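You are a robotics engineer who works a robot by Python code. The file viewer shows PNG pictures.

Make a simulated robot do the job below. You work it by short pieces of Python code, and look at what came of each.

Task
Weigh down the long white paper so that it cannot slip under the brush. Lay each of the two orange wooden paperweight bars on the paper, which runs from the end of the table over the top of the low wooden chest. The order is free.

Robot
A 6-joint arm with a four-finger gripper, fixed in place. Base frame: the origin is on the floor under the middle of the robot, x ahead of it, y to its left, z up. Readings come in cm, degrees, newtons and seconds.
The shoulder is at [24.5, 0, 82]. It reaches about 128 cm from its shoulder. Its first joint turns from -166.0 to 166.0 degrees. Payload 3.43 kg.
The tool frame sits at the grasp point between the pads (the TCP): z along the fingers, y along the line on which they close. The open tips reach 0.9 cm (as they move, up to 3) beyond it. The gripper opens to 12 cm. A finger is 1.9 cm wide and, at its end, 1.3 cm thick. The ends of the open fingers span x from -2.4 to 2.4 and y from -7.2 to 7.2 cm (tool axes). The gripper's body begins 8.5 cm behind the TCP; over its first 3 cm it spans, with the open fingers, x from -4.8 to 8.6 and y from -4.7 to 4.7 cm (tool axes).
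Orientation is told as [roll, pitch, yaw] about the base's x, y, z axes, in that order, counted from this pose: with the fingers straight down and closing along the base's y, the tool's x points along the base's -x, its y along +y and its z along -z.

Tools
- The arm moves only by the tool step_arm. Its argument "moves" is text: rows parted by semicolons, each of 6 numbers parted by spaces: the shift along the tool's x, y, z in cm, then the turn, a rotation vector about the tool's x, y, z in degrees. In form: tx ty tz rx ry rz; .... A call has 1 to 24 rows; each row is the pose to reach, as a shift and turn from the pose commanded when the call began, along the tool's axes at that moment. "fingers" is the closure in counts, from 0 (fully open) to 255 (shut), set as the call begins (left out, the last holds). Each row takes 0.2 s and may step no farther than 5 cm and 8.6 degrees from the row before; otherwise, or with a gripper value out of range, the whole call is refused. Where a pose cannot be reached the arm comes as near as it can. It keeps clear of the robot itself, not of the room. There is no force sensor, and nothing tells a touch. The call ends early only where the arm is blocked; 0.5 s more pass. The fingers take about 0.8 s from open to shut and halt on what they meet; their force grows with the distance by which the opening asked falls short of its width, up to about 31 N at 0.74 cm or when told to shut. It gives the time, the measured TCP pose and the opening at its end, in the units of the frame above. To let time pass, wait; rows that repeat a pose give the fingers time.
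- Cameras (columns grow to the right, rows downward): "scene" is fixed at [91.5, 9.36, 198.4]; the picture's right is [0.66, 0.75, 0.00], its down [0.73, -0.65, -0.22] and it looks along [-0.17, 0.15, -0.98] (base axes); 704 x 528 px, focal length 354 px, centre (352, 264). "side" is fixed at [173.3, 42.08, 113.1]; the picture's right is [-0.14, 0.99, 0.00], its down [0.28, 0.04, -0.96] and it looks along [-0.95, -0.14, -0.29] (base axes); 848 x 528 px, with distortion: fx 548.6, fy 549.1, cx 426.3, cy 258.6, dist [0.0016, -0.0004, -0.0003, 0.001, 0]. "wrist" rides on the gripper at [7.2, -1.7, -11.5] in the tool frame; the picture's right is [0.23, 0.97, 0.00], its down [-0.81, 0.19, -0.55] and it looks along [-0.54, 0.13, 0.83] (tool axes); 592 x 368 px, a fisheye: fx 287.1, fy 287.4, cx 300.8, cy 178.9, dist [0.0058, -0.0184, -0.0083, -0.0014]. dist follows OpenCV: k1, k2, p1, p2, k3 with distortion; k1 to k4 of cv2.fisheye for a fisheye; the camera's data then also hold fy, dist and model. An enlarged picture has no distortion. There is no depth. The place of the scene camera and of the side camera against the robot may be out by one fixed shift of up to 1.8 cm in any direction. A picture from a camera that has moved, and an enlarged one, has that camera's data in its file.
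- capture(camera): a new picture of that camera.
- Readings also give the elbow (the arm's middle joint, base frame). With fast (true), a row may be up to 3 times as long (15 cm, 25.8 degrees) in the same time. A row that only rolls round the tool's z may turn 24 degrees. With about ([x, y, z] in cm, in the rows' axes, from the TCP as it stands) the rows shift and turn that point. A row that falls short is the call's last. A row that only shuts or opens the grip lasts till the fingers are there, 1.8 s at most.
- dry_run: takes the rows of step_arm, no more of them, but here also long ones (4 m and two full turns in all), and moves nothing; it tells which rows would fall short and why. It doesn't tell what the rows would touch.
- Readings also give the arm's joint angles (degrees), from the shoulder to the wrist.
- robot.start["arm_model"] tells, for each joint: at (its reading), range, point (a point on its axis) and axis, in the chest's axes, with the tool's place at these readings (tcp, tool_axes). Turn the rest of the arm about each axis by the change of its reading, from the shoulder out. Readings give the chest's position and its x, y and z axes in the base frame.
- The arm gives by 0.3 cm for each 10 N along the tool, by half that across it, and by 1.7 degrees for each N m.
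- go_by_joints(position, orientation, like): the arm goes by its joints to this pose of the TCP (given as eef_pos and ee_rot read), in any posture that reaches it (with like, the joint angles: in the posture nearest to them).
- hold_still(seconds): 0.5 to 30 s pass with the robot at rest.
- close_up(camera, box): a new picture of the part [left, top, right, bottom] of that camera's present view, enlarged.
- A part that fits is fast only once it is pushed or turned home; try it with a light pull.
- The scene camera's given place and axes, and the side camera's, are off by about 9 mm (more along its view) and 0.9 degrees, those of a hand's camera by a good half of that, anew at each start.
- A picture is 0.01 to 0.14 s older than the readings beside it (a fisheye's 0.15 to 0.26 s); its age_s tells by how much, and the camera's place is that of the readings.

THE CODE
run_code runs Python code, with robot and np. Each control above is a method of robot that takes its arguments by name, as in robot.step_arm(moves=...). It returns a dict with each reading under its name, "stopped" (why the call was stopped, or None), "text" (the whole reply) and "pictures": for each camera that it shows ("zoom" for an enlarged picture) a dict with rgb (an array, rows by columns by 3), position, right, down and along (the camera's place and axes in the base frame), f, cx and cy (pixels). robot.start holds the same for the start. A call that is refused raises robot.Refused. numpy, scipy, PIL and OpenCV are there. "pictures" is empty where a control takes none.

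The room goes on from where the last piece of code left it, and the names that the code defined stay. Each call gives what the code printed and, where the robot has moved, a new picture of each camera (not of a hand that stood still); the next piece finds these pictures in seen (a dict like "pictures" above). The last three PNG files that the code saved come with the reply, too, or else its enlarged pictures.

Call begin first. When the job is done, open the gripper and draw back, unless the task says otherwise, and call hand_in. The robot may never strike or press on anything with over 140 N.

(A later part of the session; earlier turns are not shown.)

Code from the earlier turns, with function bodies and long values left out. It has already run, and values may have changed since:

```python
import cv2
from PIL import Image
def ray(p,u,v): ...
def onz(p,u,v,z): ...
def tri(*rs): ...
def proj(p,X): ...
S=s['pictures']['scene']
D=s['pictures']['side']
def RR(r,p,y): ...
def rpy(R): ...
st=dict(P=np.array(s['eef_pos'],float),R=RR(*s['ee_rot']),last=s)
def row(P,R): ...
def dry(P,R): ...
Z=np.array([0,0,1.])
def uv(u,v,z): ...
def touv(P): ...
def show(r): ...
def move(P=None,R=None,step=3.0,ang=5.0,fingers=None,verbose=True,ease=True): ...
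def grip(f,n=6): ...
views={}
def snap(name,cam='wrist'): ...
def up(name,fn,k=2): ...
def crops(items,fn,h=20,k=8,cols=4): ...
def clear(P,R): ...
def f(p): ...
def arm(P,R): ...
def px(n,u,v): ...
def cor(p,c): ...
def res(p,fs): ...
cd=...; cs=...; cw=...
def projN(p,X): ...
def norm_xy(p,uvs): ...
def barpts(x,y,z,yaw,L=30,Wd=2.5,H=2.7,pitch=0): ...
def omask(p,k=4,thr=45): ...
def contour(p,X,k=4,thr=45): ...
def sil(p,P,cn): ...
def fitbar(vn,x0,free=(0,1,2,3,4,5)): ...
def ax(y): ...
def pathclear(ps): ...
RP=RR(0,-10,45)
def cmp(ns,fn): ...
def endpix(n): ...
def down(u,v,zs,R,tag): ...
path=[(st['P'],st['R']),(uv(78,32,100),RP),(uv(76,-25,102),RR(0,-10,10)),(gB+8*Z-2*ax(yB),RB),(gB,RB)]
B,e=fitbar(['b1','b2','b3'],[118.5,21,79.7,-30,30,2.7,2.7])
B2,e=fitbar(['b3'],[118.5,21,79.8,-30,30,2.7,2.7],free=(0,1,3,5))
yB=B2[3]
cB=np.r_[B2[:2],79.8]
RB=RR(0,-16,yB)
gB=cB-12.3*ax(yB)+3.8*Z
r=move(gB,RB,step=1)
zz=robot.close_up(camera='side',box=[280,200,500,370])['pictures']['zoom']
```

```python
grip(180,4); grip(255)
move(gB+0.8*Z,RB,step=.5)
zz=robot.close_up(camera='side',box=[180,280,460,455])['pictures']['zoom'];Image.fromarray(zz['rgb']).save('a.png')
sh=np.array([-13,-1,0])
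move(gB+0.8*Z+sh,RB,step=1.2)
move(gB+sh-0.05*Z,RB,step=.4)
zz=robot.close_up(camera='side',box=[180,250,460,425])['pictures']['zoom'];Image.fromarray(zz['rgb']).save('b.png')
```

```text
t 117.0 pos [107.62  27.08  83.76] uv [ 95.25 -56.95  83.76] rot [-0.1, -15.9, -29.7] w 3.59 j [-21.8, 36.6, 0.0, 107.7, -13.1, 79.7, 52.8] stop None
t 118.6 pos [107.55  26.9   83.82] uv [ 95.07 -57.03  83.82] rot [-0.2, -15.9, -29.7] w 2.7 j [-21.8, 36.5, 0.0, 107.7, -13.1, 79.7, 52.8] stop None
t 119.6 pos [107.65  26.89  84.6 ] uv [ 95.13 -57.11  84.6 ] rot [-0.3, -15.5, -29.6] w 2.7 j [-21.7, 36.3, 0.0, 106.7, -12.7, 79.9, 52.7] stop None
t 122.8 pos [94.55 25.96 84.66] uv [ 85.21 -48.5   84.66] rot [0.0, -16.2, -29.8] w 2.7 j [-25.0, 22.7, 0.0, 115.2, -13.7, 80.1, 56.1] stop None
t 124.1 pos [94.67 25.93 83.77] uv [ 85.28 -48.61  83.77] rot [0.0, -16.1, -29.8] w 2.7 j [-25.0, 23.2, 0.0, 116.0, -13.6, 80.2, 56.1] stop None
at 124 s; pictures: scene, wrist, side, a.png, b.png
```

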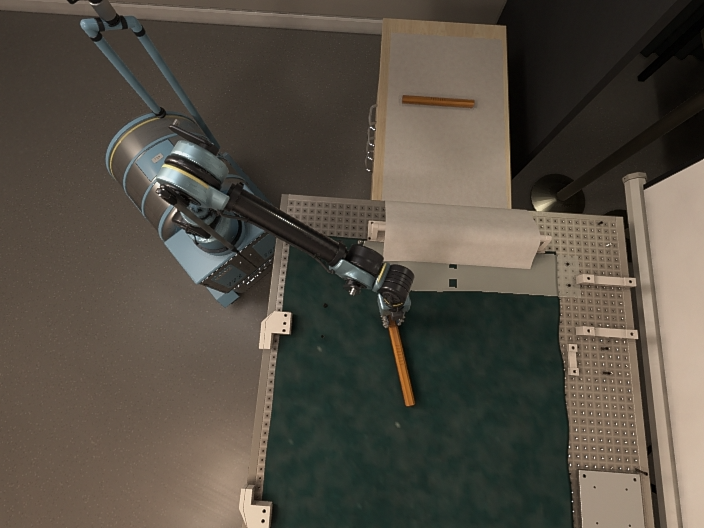

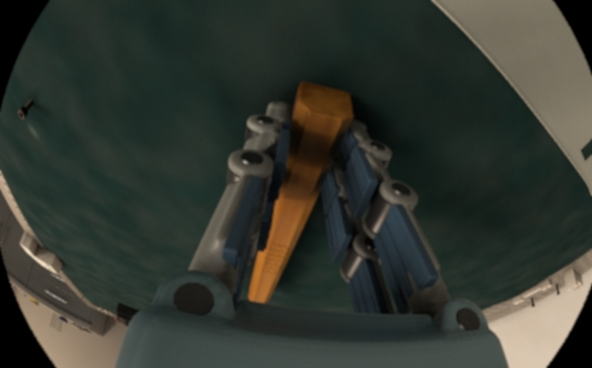

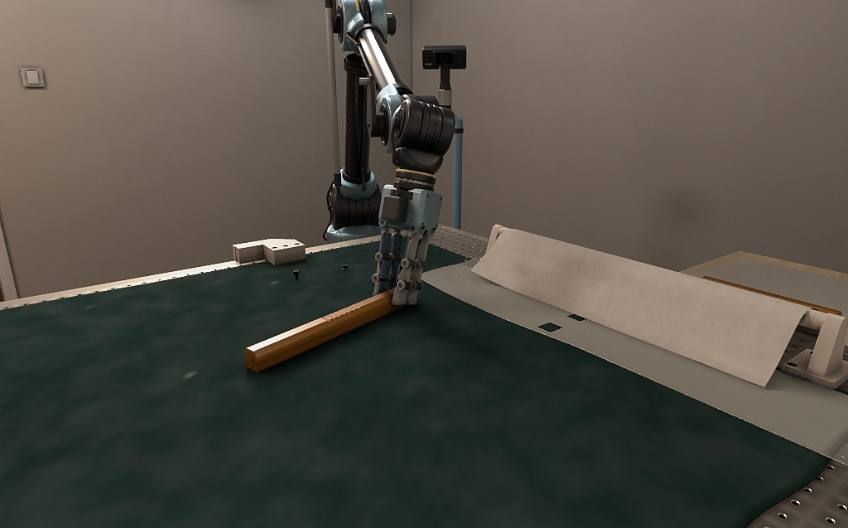

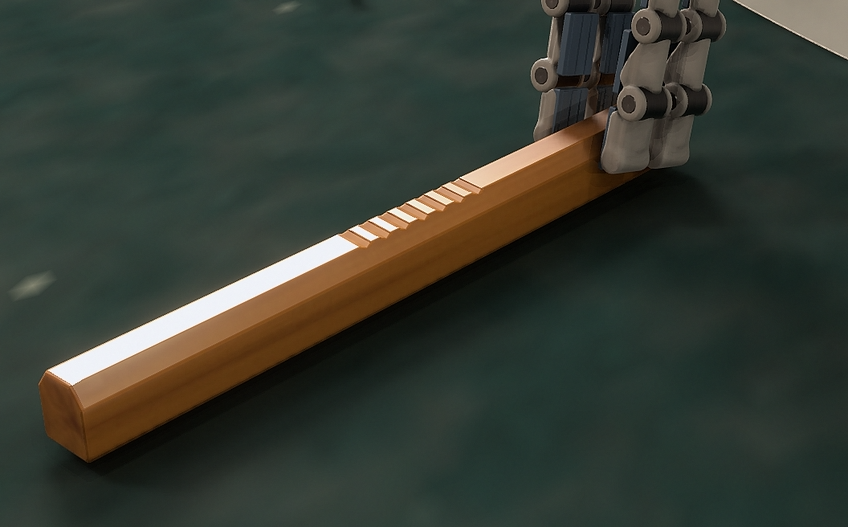

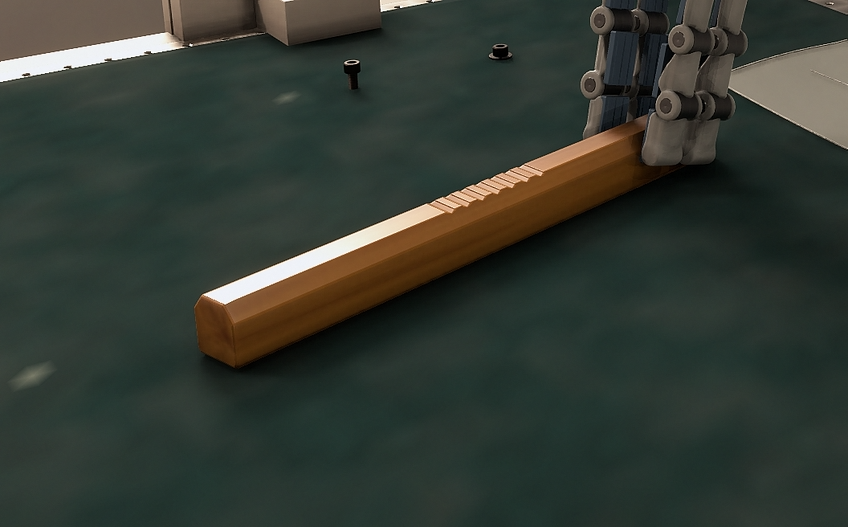

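```python
grip(120,5)
move(gB+sh+9*Z,RB,step=2); snap('b5')
cB2=cB+sh
B3,e=fitbar(['b5'],[cB2[0],cB2[1],79.8,yB,30,2.7,2.7],free=(0,1,3,5));print(B3,e)
yB=B3[3];cB2=np.r_[B3[:2],79.8];RB2=RR(0,-10,yB);gB2=cB2-1.9*ax(yB)+3.7*Z
print(gB2,clear(gB2,RB2))
move(gB2+7*Z,RB2,step=2); snap('b6')
B3,e=fitbar(['b5','b6'],[cB2[0],cB2[1],79.8,yB,30,2.7,2.7],free=(0,1,3,5));print(B3,e)
yB=B3[3];cB2=np.r_[B3[:2],79.8];RB2=RR(0,-10,yB);gB2=cB2-1.9*ax(yB)+3.7*Z
move(gB2+2*Z,RB2,step=1.5);move(gB2,RB2,step=.8)
snap('b7');up('b7','a.png')
```

```text
t 125.7 pos [94.43 26.   83.63] uv [ 85.16 -48.39  83.63] rot [-0.1, -16.0, -29.9] w 6.37 j [-25.0, 23.2, 0.0, 116.2, -13.6, 80.2, 56.1] stop None
t 127.7 pos [94.56 25.99 92.83] uv [ 85.24 -48.49  92.83] rot [-0.1, -16.0, -29.9] w 6.37 j [-25.0, 19.5, 0.0, 105.2, -13.6, 80.2, 56.1] stop None
[105.29  19.68  79.8  -30.05  30.     2.78   2.7 ] 0.14927180647785096
[103.65  20.63  83.5 ] 6.438734103261818
t 130.5 pos [103.59  20.57  90.8 ] uv [ 87.79 -58.7   90.8 ] rot [0.0, -10.2, -29.9] w 6.37 j [-17.1, 29.0, 0.0, 102.5, -7.8, 82.4, 47.7] stop None
[105.39  19.87  79.8  -29.42  30.     2.8    2.7 ] 1.382452039876
t 132.8 pos [103.73  20.61  85.78] uv [ 87.92 -58.77  85.78] rot [0.0, -10.3, -29.5] w 6.37 j [-17.1, 30.6, 0.0, 108.2, -7.7, 82.3, 47.2] stop None
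t 134.3 pos [103.55  20.62  83.84] uv [ 87.8  -58.64  83.84] rot [0.0, -10.3, -29.5] w 6.37 j [-17.1, 31.4, 0.0, 110.6, -7.7, 82.3, 47.2] stop None
at 135 s; pictures: scene, wrist, side, a.png
```

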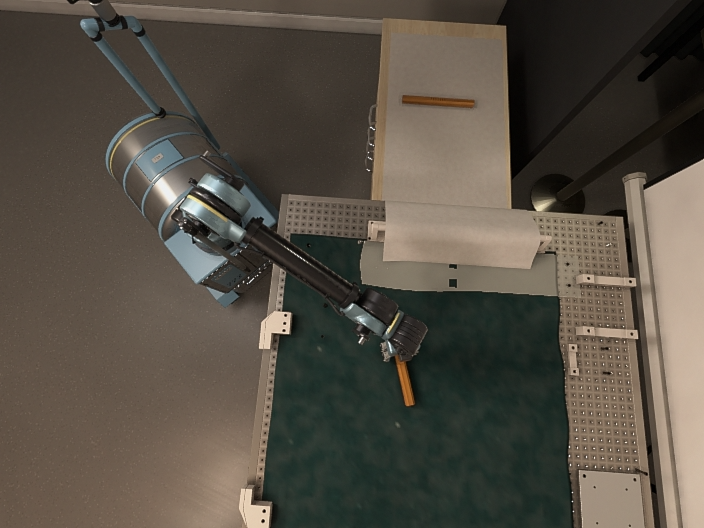

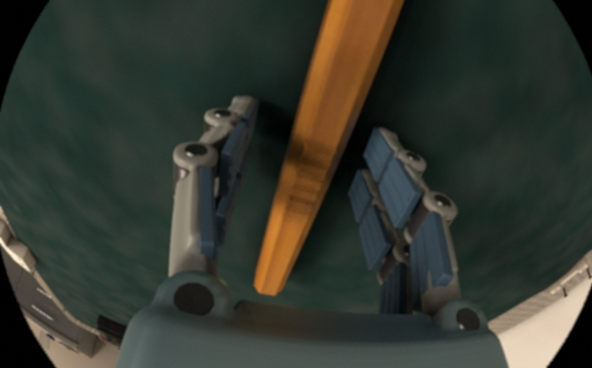

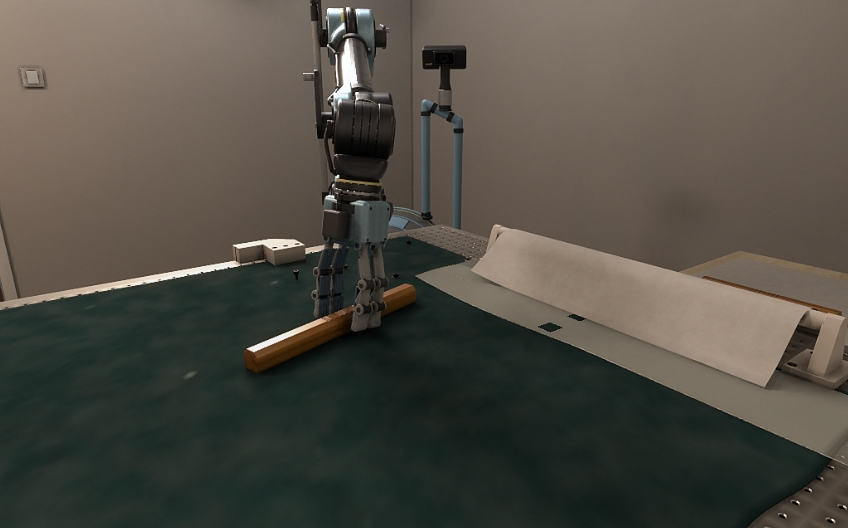

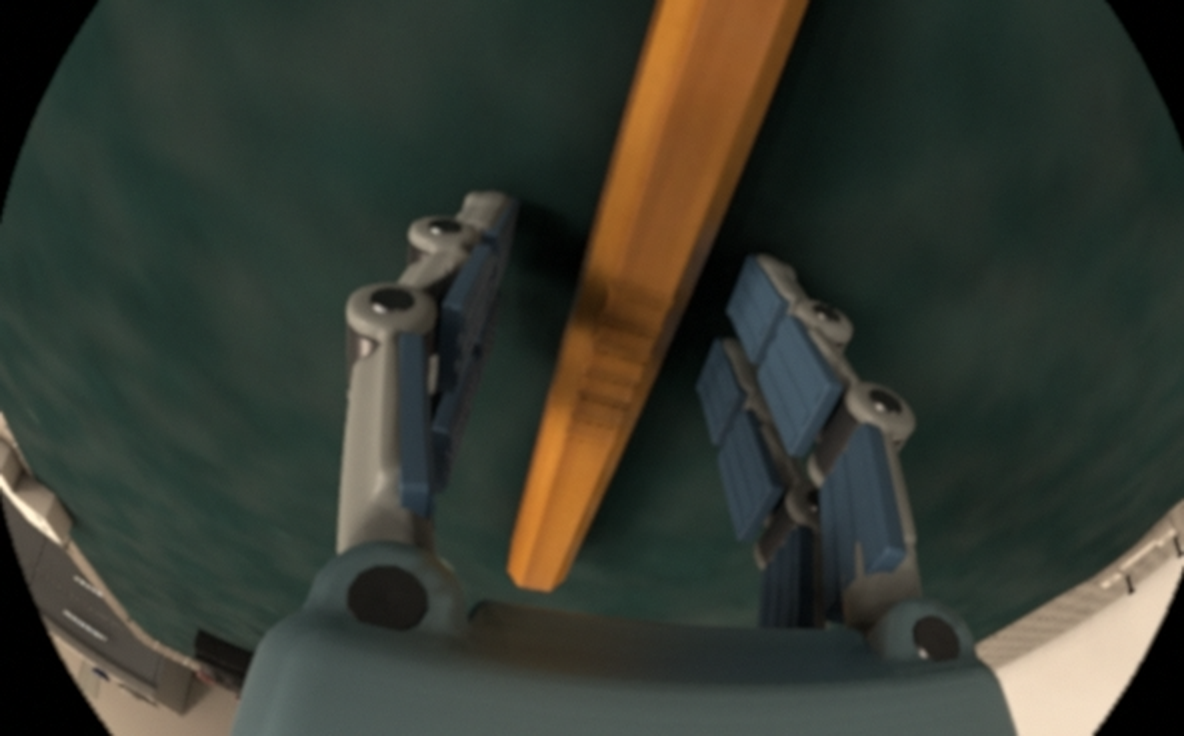

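```python
grip(180,4); r=grip(255); gBm=np.array(r['eef_pos']); snap('b8')
move(gB2+3*Z,RB2,step=1)
move(gB2+18*Z-[8,0,0],RB2,step=2.5); snap('b9')
print(endpix('b8'),endpix('b9'))
Sc=cor(S,cs);Dc=cor(D,cd)
print('edge',touv(onz(cor(views['w3'],cw),262/2,80/2,79.5)),touv(onz(cor(views['w2'],cw),830/2,155/2,79.5)),touv(onz(Sc,281,194.5,79.5)),touv(onz(Sc,330,197.5,79.5)))
print('rod',touv(tri(ray(Sc,304,174),ray(Dc,487,236))[0]),touv(arm(uv(89.67,42.96,83.95),RP)['tip']))
for v in (22,24,25,26): print(v,touv(arm(uv(101.5,v,67.6),RP)['tip']))
path=[(st['P'],st['R']),(uv(72,-25,102),RR(0,-10,15)),(uv(78,28,100),RP),(uv(88,33,82),RP),(uv(100,27,73),RP),(uv(101.5,25,69),RP)]
print(pathclear(path))
```

```text
t 136.0 pos [103.59  20.6   83.84] uv [ 87.82 -58.68  83.84] rot [0.0, -10.3, -29.5] w 3.56 j [-17.1, 31.4, 0.0, 110.5, -7.7, 82.3, 47.2] stop None
t 137.6 pos [103.54  20.58  83.83] uv [ 87.77 -58.66  83.83] rot [-0.1, -10.3, -29.5] w 2.68 j [-17.1, 31.4, 0.0, 110.6, -7.7, 82.4, 47.2] stop None
t 139.7 pos [103.61  20.6   86.78] uv [ 87.83 -58.7   86.78] rot [-0.1, -10.2, -29.5] w 2.68 j [-17.1, 30.2, 0.0, 107.1, -7.7, 82.4, 47.2] stop None
t 142.0 pos [ 95.7   20.7  101.77] uv [ 82.31 -53.03 101.77] rot [-0.1, -10.2, -29.5] w 2.68 j [-19.1, 18.1, 0.0, 93.1, -7.9, 82.7, 49.2] stop None
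[265.12 294.1 ] [266.3 294.2]
edge [68.68 -7.45 79.5 ] [69.33 -7.86 79.5 ] [44.83 -8.16 79.5 ] [62.24 -8.12 79.5 ]
rod [51.46  2.12 75.49] [50.89  1.96 77.64]
22 [57.58 -6.22 73.93]
24 [57.81 -5.18 73.25]
25 [57.92 -4.66 72.88]
26 [58.03 -4.14 72.51]
[16.8, 11.7, 4.1, 2.9, 2.5]
at 143 s; pictures: scene, wrist, side
```

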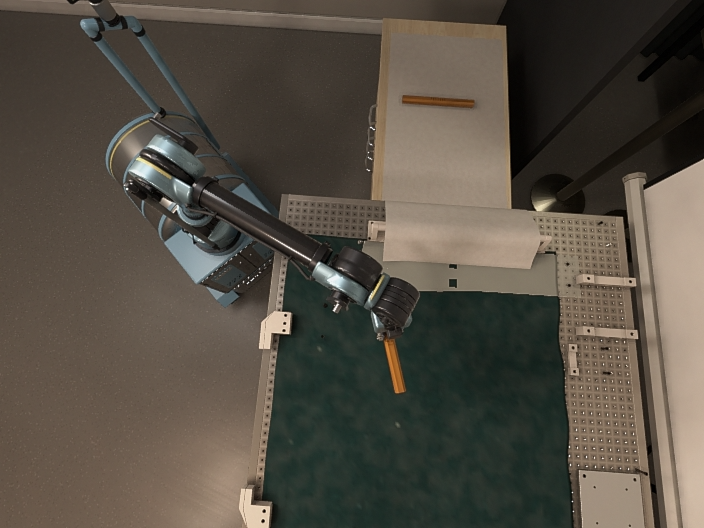

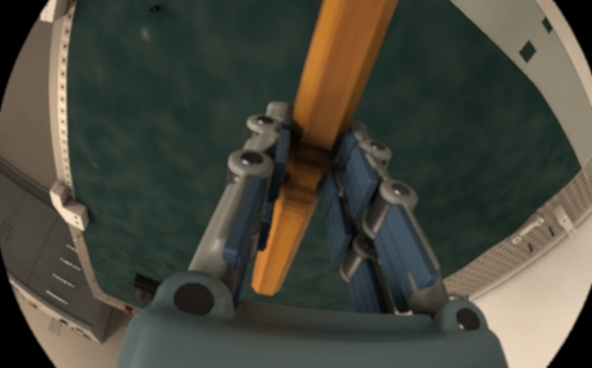

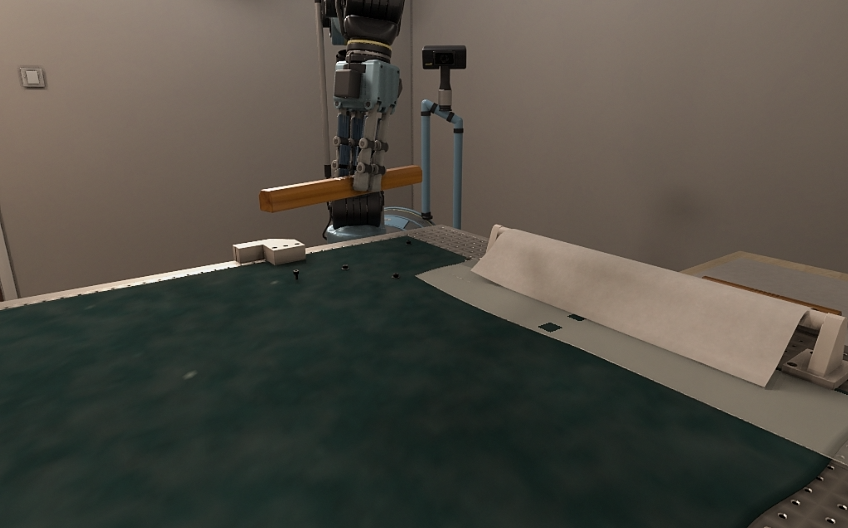

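```python
RP2=RR(0,-10.3,45)
path=[(st['P'],st['R']),(uv(72,-25,102),RR(0,-10,15)),(uv(77,32,100),RP2),(uv(87,36,82),RP2),(uv(99,28,74),RP2),(uv(101.5,25,70.5),RP2)]
print(pathclear(path))
for P,R in path[1:]: r=move(P,R,step=2.6,ang=4)
snap('b10');print(endpix('b10'))
zz=robot.close_up(camera='scene',box=[270,60,530,255])
```

```text
[16.8, 10.6, 5.1, 3.2, 2.3]
t 146.0 pos [ 68.48  33.09 102.21] uv [ 71.82 -25.02 102.21] rot [-0.3, -10.0, 15.2] w 2.68 j [-40.0, -4.7, 0.0, 96.1, -5.0, 80.4, 25.2] stop None
t 153.0 pos [31.61 77.1  99.94] uv [76.87 32.17 99.94] rot [0.0, -10.2, 44.9] w 2.68 j [-88.1, 23.6, 0.0, 94.4, -7.8, 82.6, 43.7] stop None
t 155.7 pos [36.02 86.84 81.99] uv [86.88 35.94 81.99] rot [-0.1, -10.1, 44.9] w 2.68 j [-85.2, 40.1, 0.0, 108.2, -7.4, 82.3, 40.8] stop None
t 158.1 pos [50.06 89.66 73.84] uv [98.8  28.   73.84] rot [0.0, -10.2, 44.9] w 2.68 j [-76.2, 49.6, 0.0, 111.0, -6.1, 81.1, 31.7] stop None
t 159.7 pos [54.13 89.19 70.37] uv [101.34  24.79  70.37] rot [0.1, -10.2, 44.7] w 2.68 j [-73.7, 52.1, 0.0, 113.5, -5.7, 80.9, 29.2] stop None
[266.1  293.18]
at 160 s; pictures: scene, wrist, side, 197_zoom.png
```

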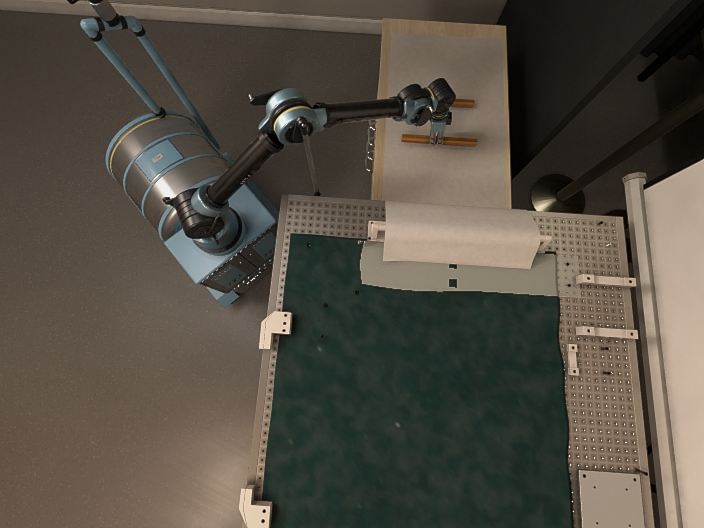

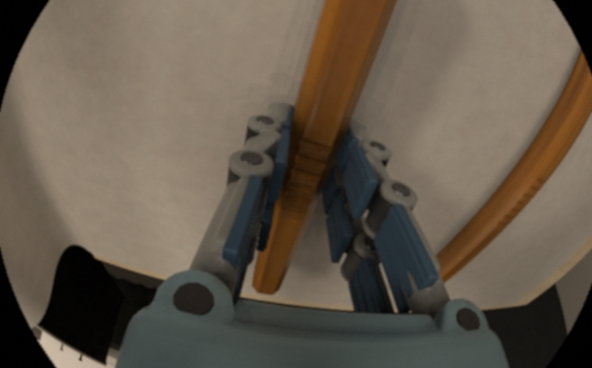

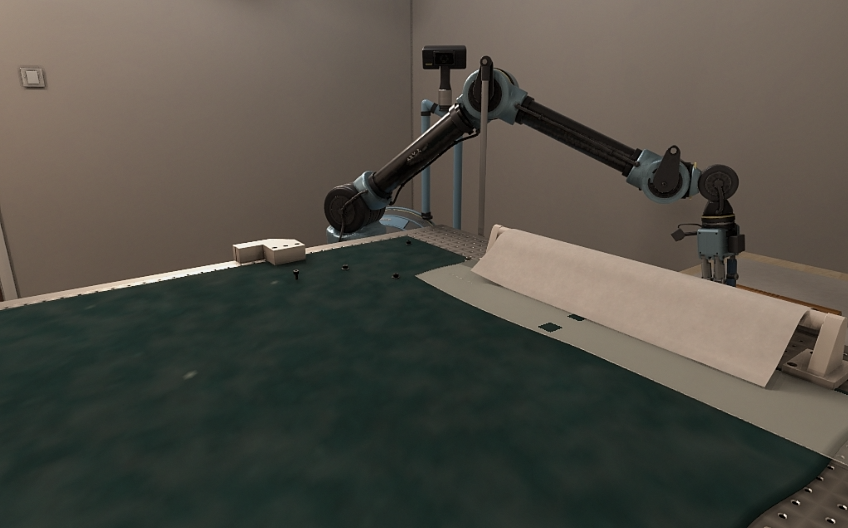

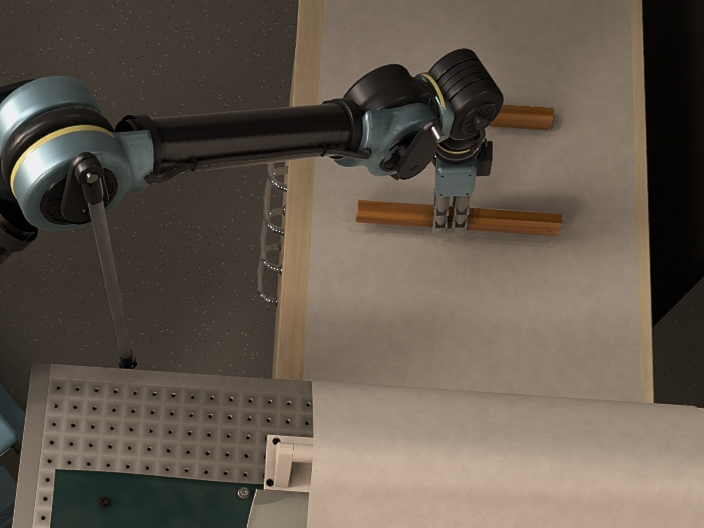

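```python
down(101.5,25.2,[69,68.4,68.0,67.7,67.4,67.1],RP2,'e')
```

```text
69.0 [101.39  25.01  68.76] dz -0.24 [0.0, -10.3, 44.9] 2.68 [-73.8, 53.1, 0.0, 114.8, -5.7, 80.9, 29.3] [264.88 292.52]
68.4 [101.16  24.99  68.2 ] dz -0.20 [0.0, -10.3, 44.9] 2.68 [-73.8, 53.3, 0.0, 115.3, -5.7, 80.9, 29.4] [265.35 293.15]
68.0 [101.25  25.04  67.78] dz -0.22 [0.0, -10.3, 44.9] 2.68 [-73.8, 53.6, 0.0, 115.6, -5.7, 80.9, 29.3] [264.88 293.24]
67.7 [101.28  25.12  67.58] dz -0.12 [0.0, -10.3, 44.9] 2.68 [-73.8, 53.7, 0.0, 115.9, -5.7, 80.9, 29.4] [264.88 292.6 ]
67.4 [101.2   25.1   67.52] dz 0.12 [0.0, -10.4, 45.0] 2.68 [-73.8, 53.6, 0.0, 116.1, -5.8, 80.7, 29.3] [265.32 292.07]
contact
at 167 s; pictures: scene, wrist, side
```

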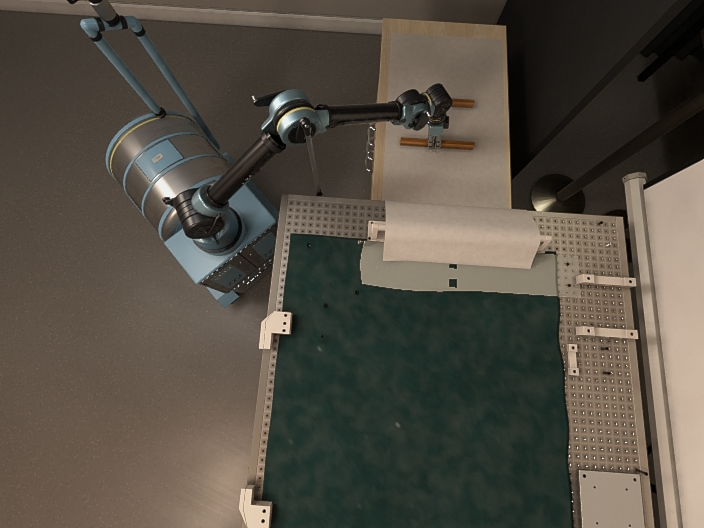

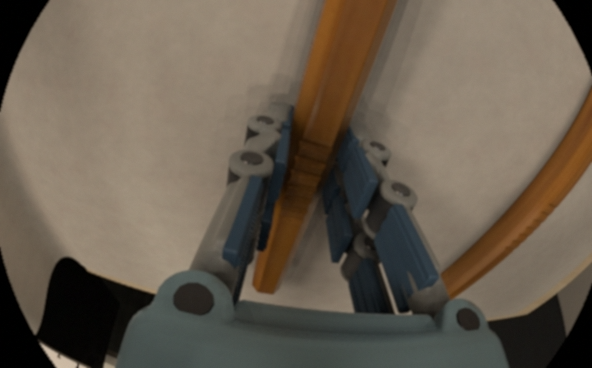

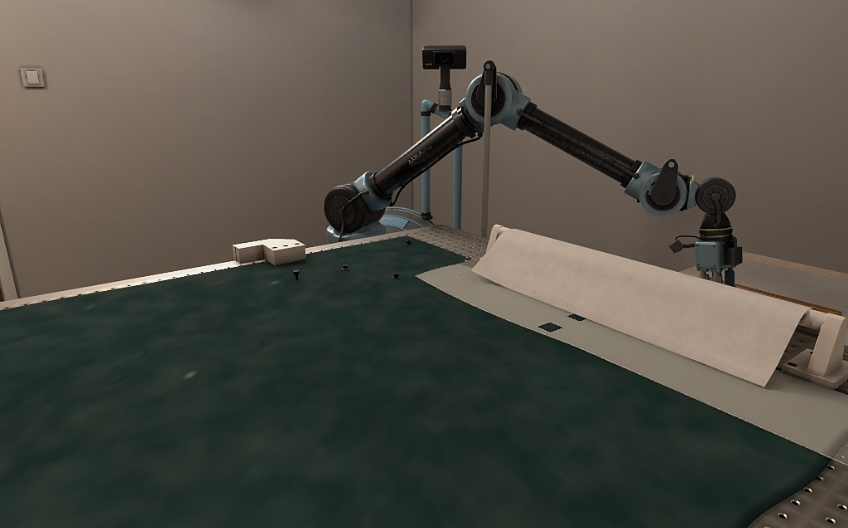

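```python
move(uv(101.5,25.2,67.65),RP2,step=1)
grip(170,4); grip(110,4)
path=[(st['P'],st['R']),(uv(100.3,26,75),RP2),(uv(87,35,84),RP2),(uv(72,30,100),RP2)]
print(pathclear(path))
move(*path[1],step=1.5)
move(*path[2],step=2.5,fingers=0); snap('f1')
move(*path[3],step=3); snap('f2')
move(uv(55,15,108),RR(0,-15,45),step=3)
robot.hold_still(seconds=3); snap('f3')
up('f1','a.png');up('f2','b.png')
zz=robot.close_up(camera='scene',box=[330,10,570,280])['pictures']['zoom'];Image.fromarray(zz['rgb']).save('c.png')
```

```text
t 170.2 pos [53.85 89.31 67.52] uv [101.23  25.07  67.52] rot [0.0, -10.3, 44.9] w 2.72 j [-73.8, 53.6, 0.0, 116.1, -5.8, 80.7, 29.3] stop None
t 171.5 pos [53.88 89.45 67.45] uv [101.35  25.15  67.45] rot [0.0, -10.2, 44.9] w 3.96 j [-73.8, 53.7, 0.0, 116.0, -5.8, 80.7, 29.3] stop None
t 172.8 pos [53.92 89.47 67.54] uv [101.39  25.14  67.54] rot [0.1, -10.2, 44.9] w 6.84 j [-73.8, 53.7, 0.0, 116.0, -5.7, 80.7, 29.3] stop None
[2.1, 2.1, 4.8]
t 175.0 pos [52.48 89.36 74.96] uv [100.3   26.08  74.96] rot [0.1, -10.2, 44.9] w 6.84 j [-74.7, 49.2, 0.0, 109.9, -5.8, 80.8, 30.2] stop None
t 177.8 pos [36.57 86.12 84.02] uv [86.75 35.04 84.02] rot [-0.4, -10.3, 44.9] w 11.96 j [-84.8, 38.7, 0.0, 106.5, -7.7, 82.3, 40.4] stop None
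t 181.0 pos [29.64 72.04 99.89] uv [71.9  29.98 99.89] rot [-0.2, -10.3, 44.9] w 11.96 j [-89.7, 17.7, 0.0, 96.9, -8.3, 82.9, 45.3] stop None
t 184.2 pos [ 28.22  49.52 107.95] uv [ 54.97  15.06 107.95] rot [-0.3, -14.9, 45.3] w 11.96 j [-93.1, -10.4, 0.0, 88.9, -12.1, 80.3, 48.9] stop None
at 188 s; pictures: scene, wrist, side, a.png, b.png, c.png
```

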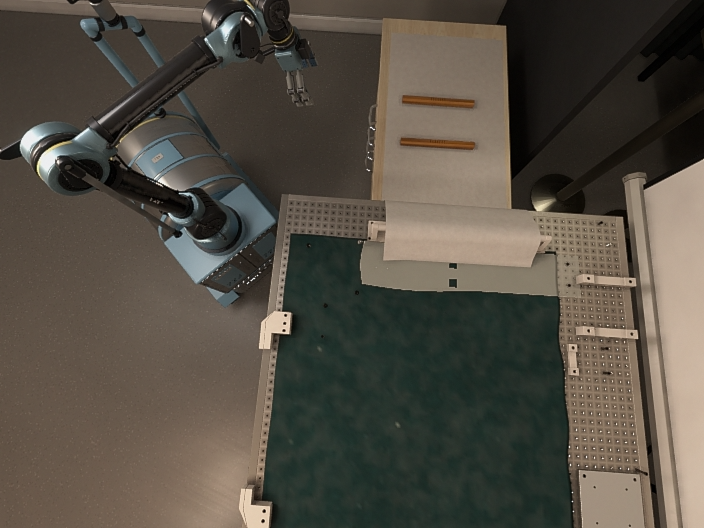

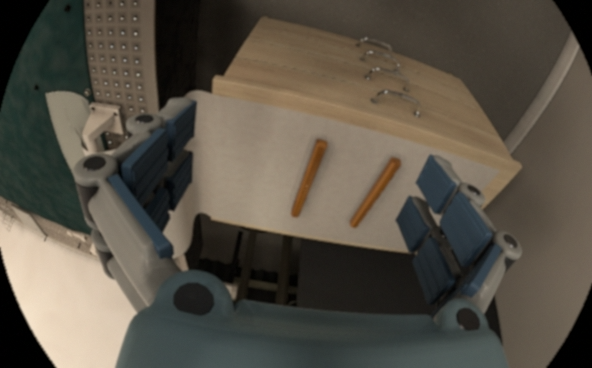

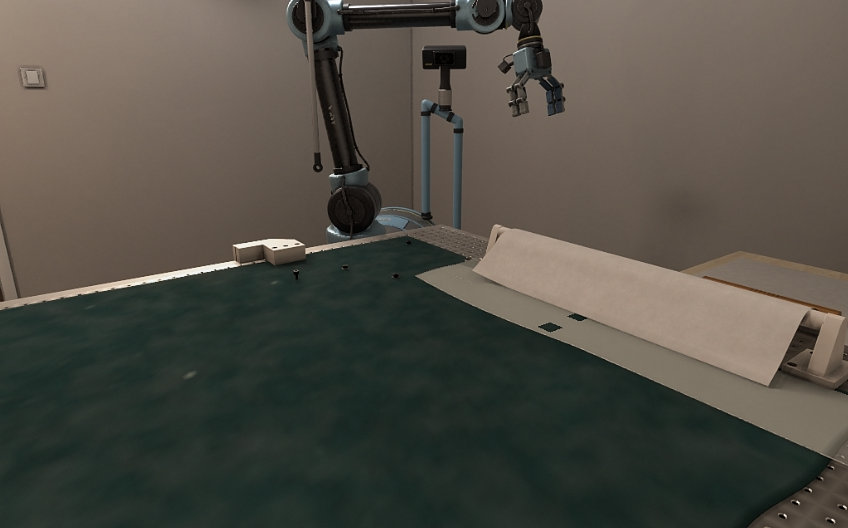

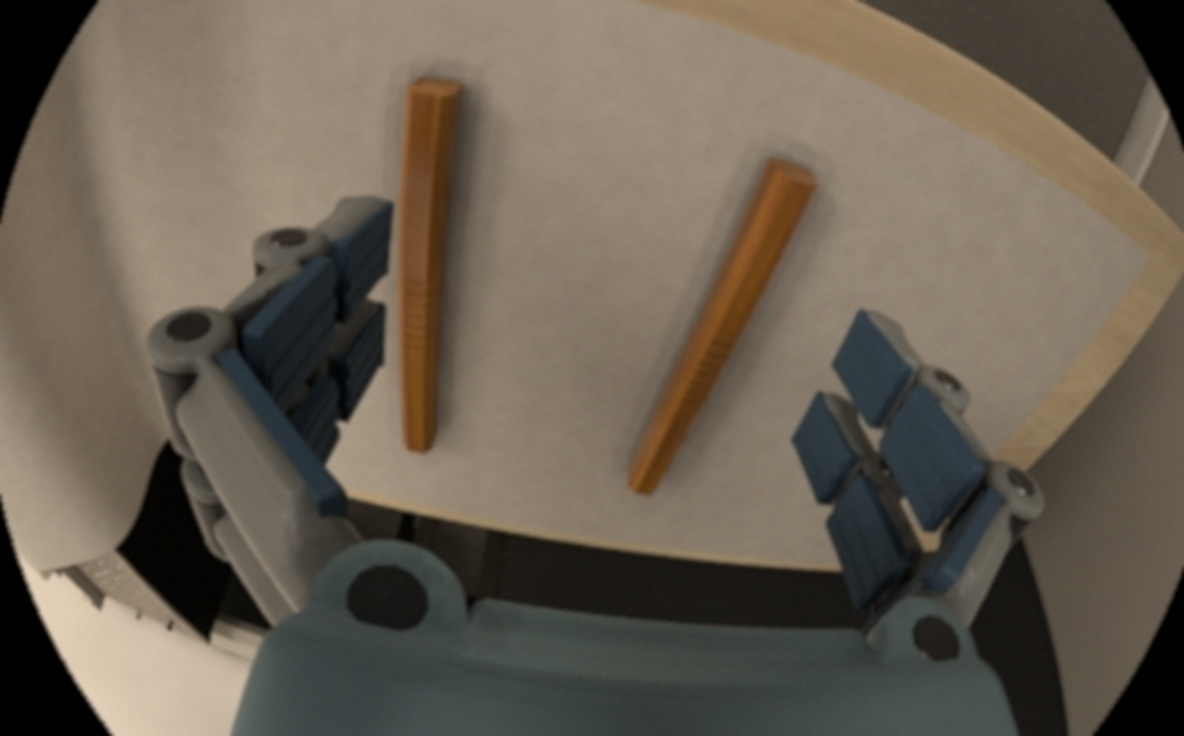

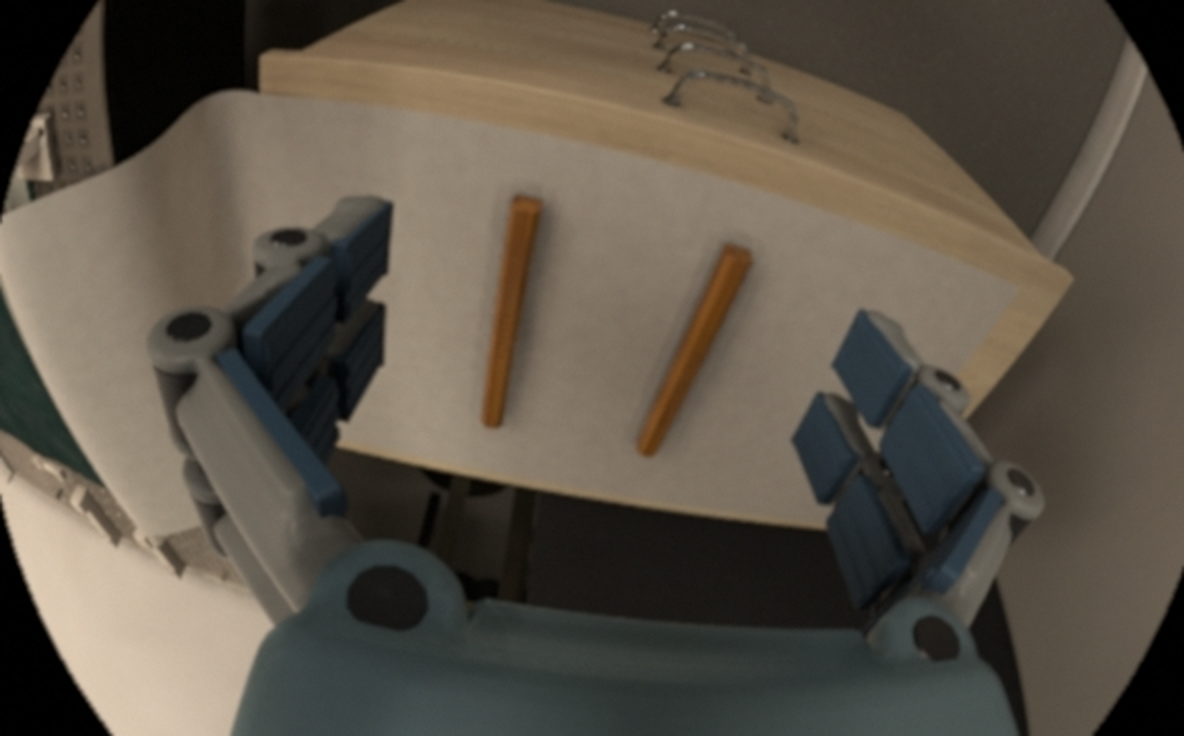

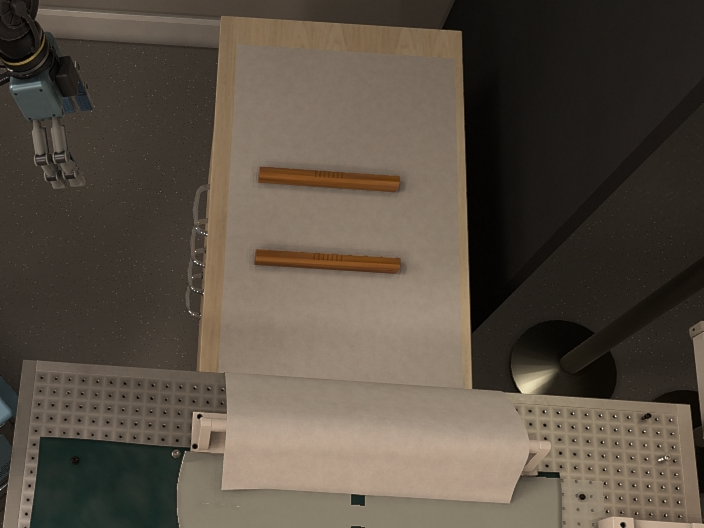

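```python
def look():
    a=robot.close_up(camera='side',box=[448,190,848,440])['pictures']['zoom']
    b=robot.close_up(camera='scene',box=[330,0,630,300])['pictures']['zoom']
    return a,b
a0,b0=look()
r=robot.hold_still(seconds=15);show(r)
a1,b1=look()
def corner(p):
    g=cv2.cvtColor(p['rgb'],cv2.COLOR_RGB2GRAY).astype(np.float32)
    return g
def shift(p,q,box):
    l,t,rr,b=box;T=corner(p)[t:b,l:rr];I=corner(q)[t-25:b+25,l-25:rr+25]
    m=cv2.matchTemplate(I,T,cv2.TM_CCOEFF_NORMED);y,x=np.unravel_index(m.argmax(),m.shape);return x-25,y-25,round(float(m.max()),2)
print('paper corner',shift(a0,a1,(640,380,700,425)),'left',shift(a0,a1,(40,150,90,190)),'bars',shift(b0,b1,(200,160,350,275)))
Image.fromarray(a0['rgb']).save('a.png');Image.fromarray(a1['rgb']).save('b.png');Image.fromarray(b1['rgb']).save('c.png')
for nm,x0 in (('far',uv(103.2,45,63.6)),('near',uv(103.2,25,63.6))):
    x,e=fitbar(['f1','f2','f3'],list(x0)+[45,30,2.75,2.7],free=(0,1,2,3));print(nm,touv(x[:3]),x[3],e)
```

```text
t 202.7 pos [ 28.23  49.54 107.93] uv [ 54.99  15.07 107.93] rot [-0.4, -14.8, 45.3] w 11.96 j [-93.1, -10.4, 0.0, 88.9, -12.0, 80.4, 48.9] stop None
paper corner (np.int64(0), np.int64(0), 1.0) left (np.int64(0), np.int64(0), 1.0) bars (np.int64(0), np.int64(0), 1.0)
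far [103.49  45.11  62.61] 44.210797347854275 0.8636616710486723
near [103.34  24.62  62.87] 44.684491705605375 0.8148495409655155
at 203 s; pictures: scene, wrist, side, a.png, b.png, c.png
```

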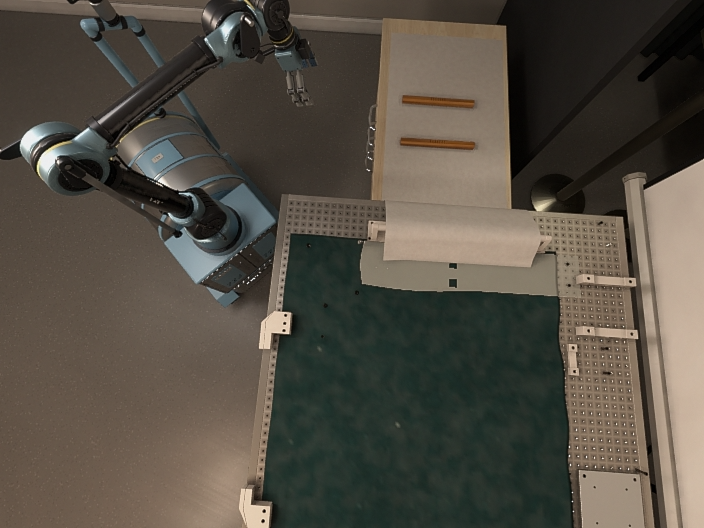

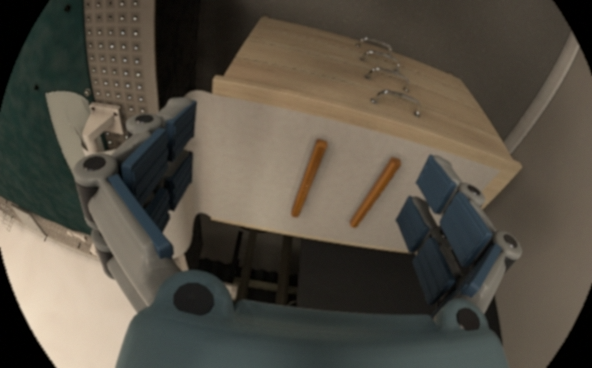

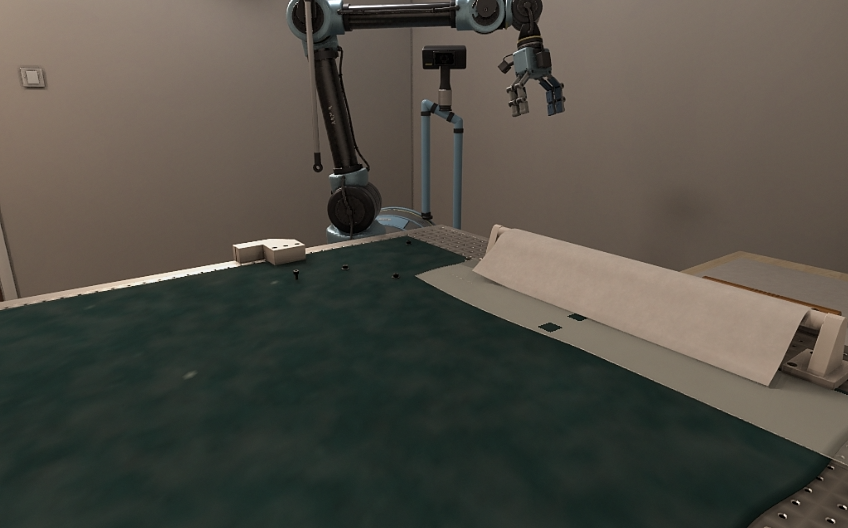

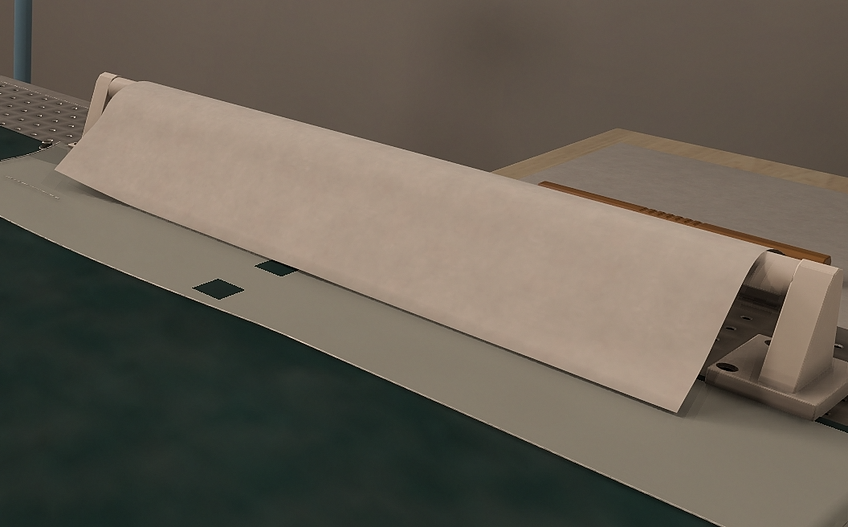

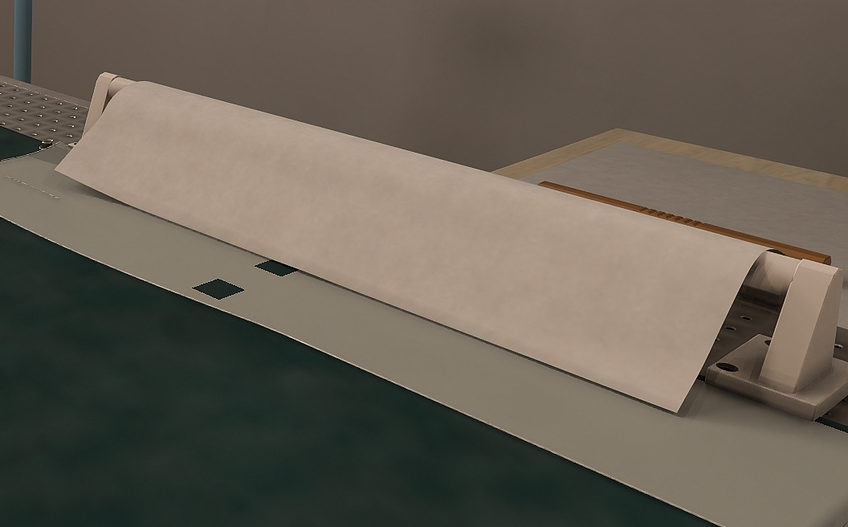

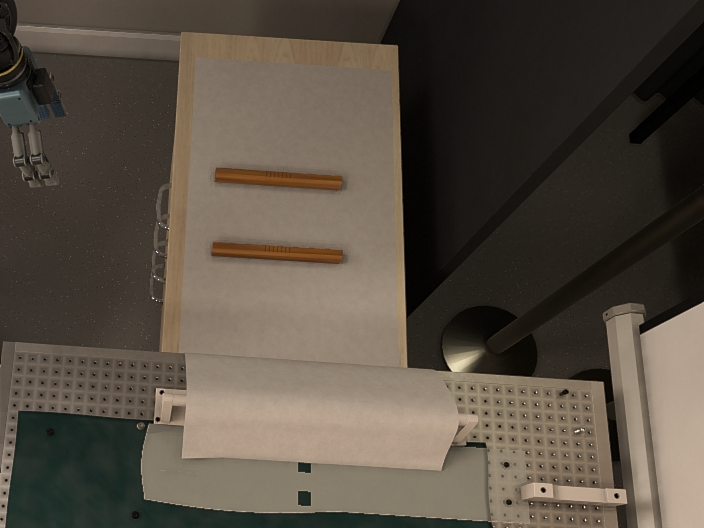

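Request:
hand_in()

```text
Handed in.
```

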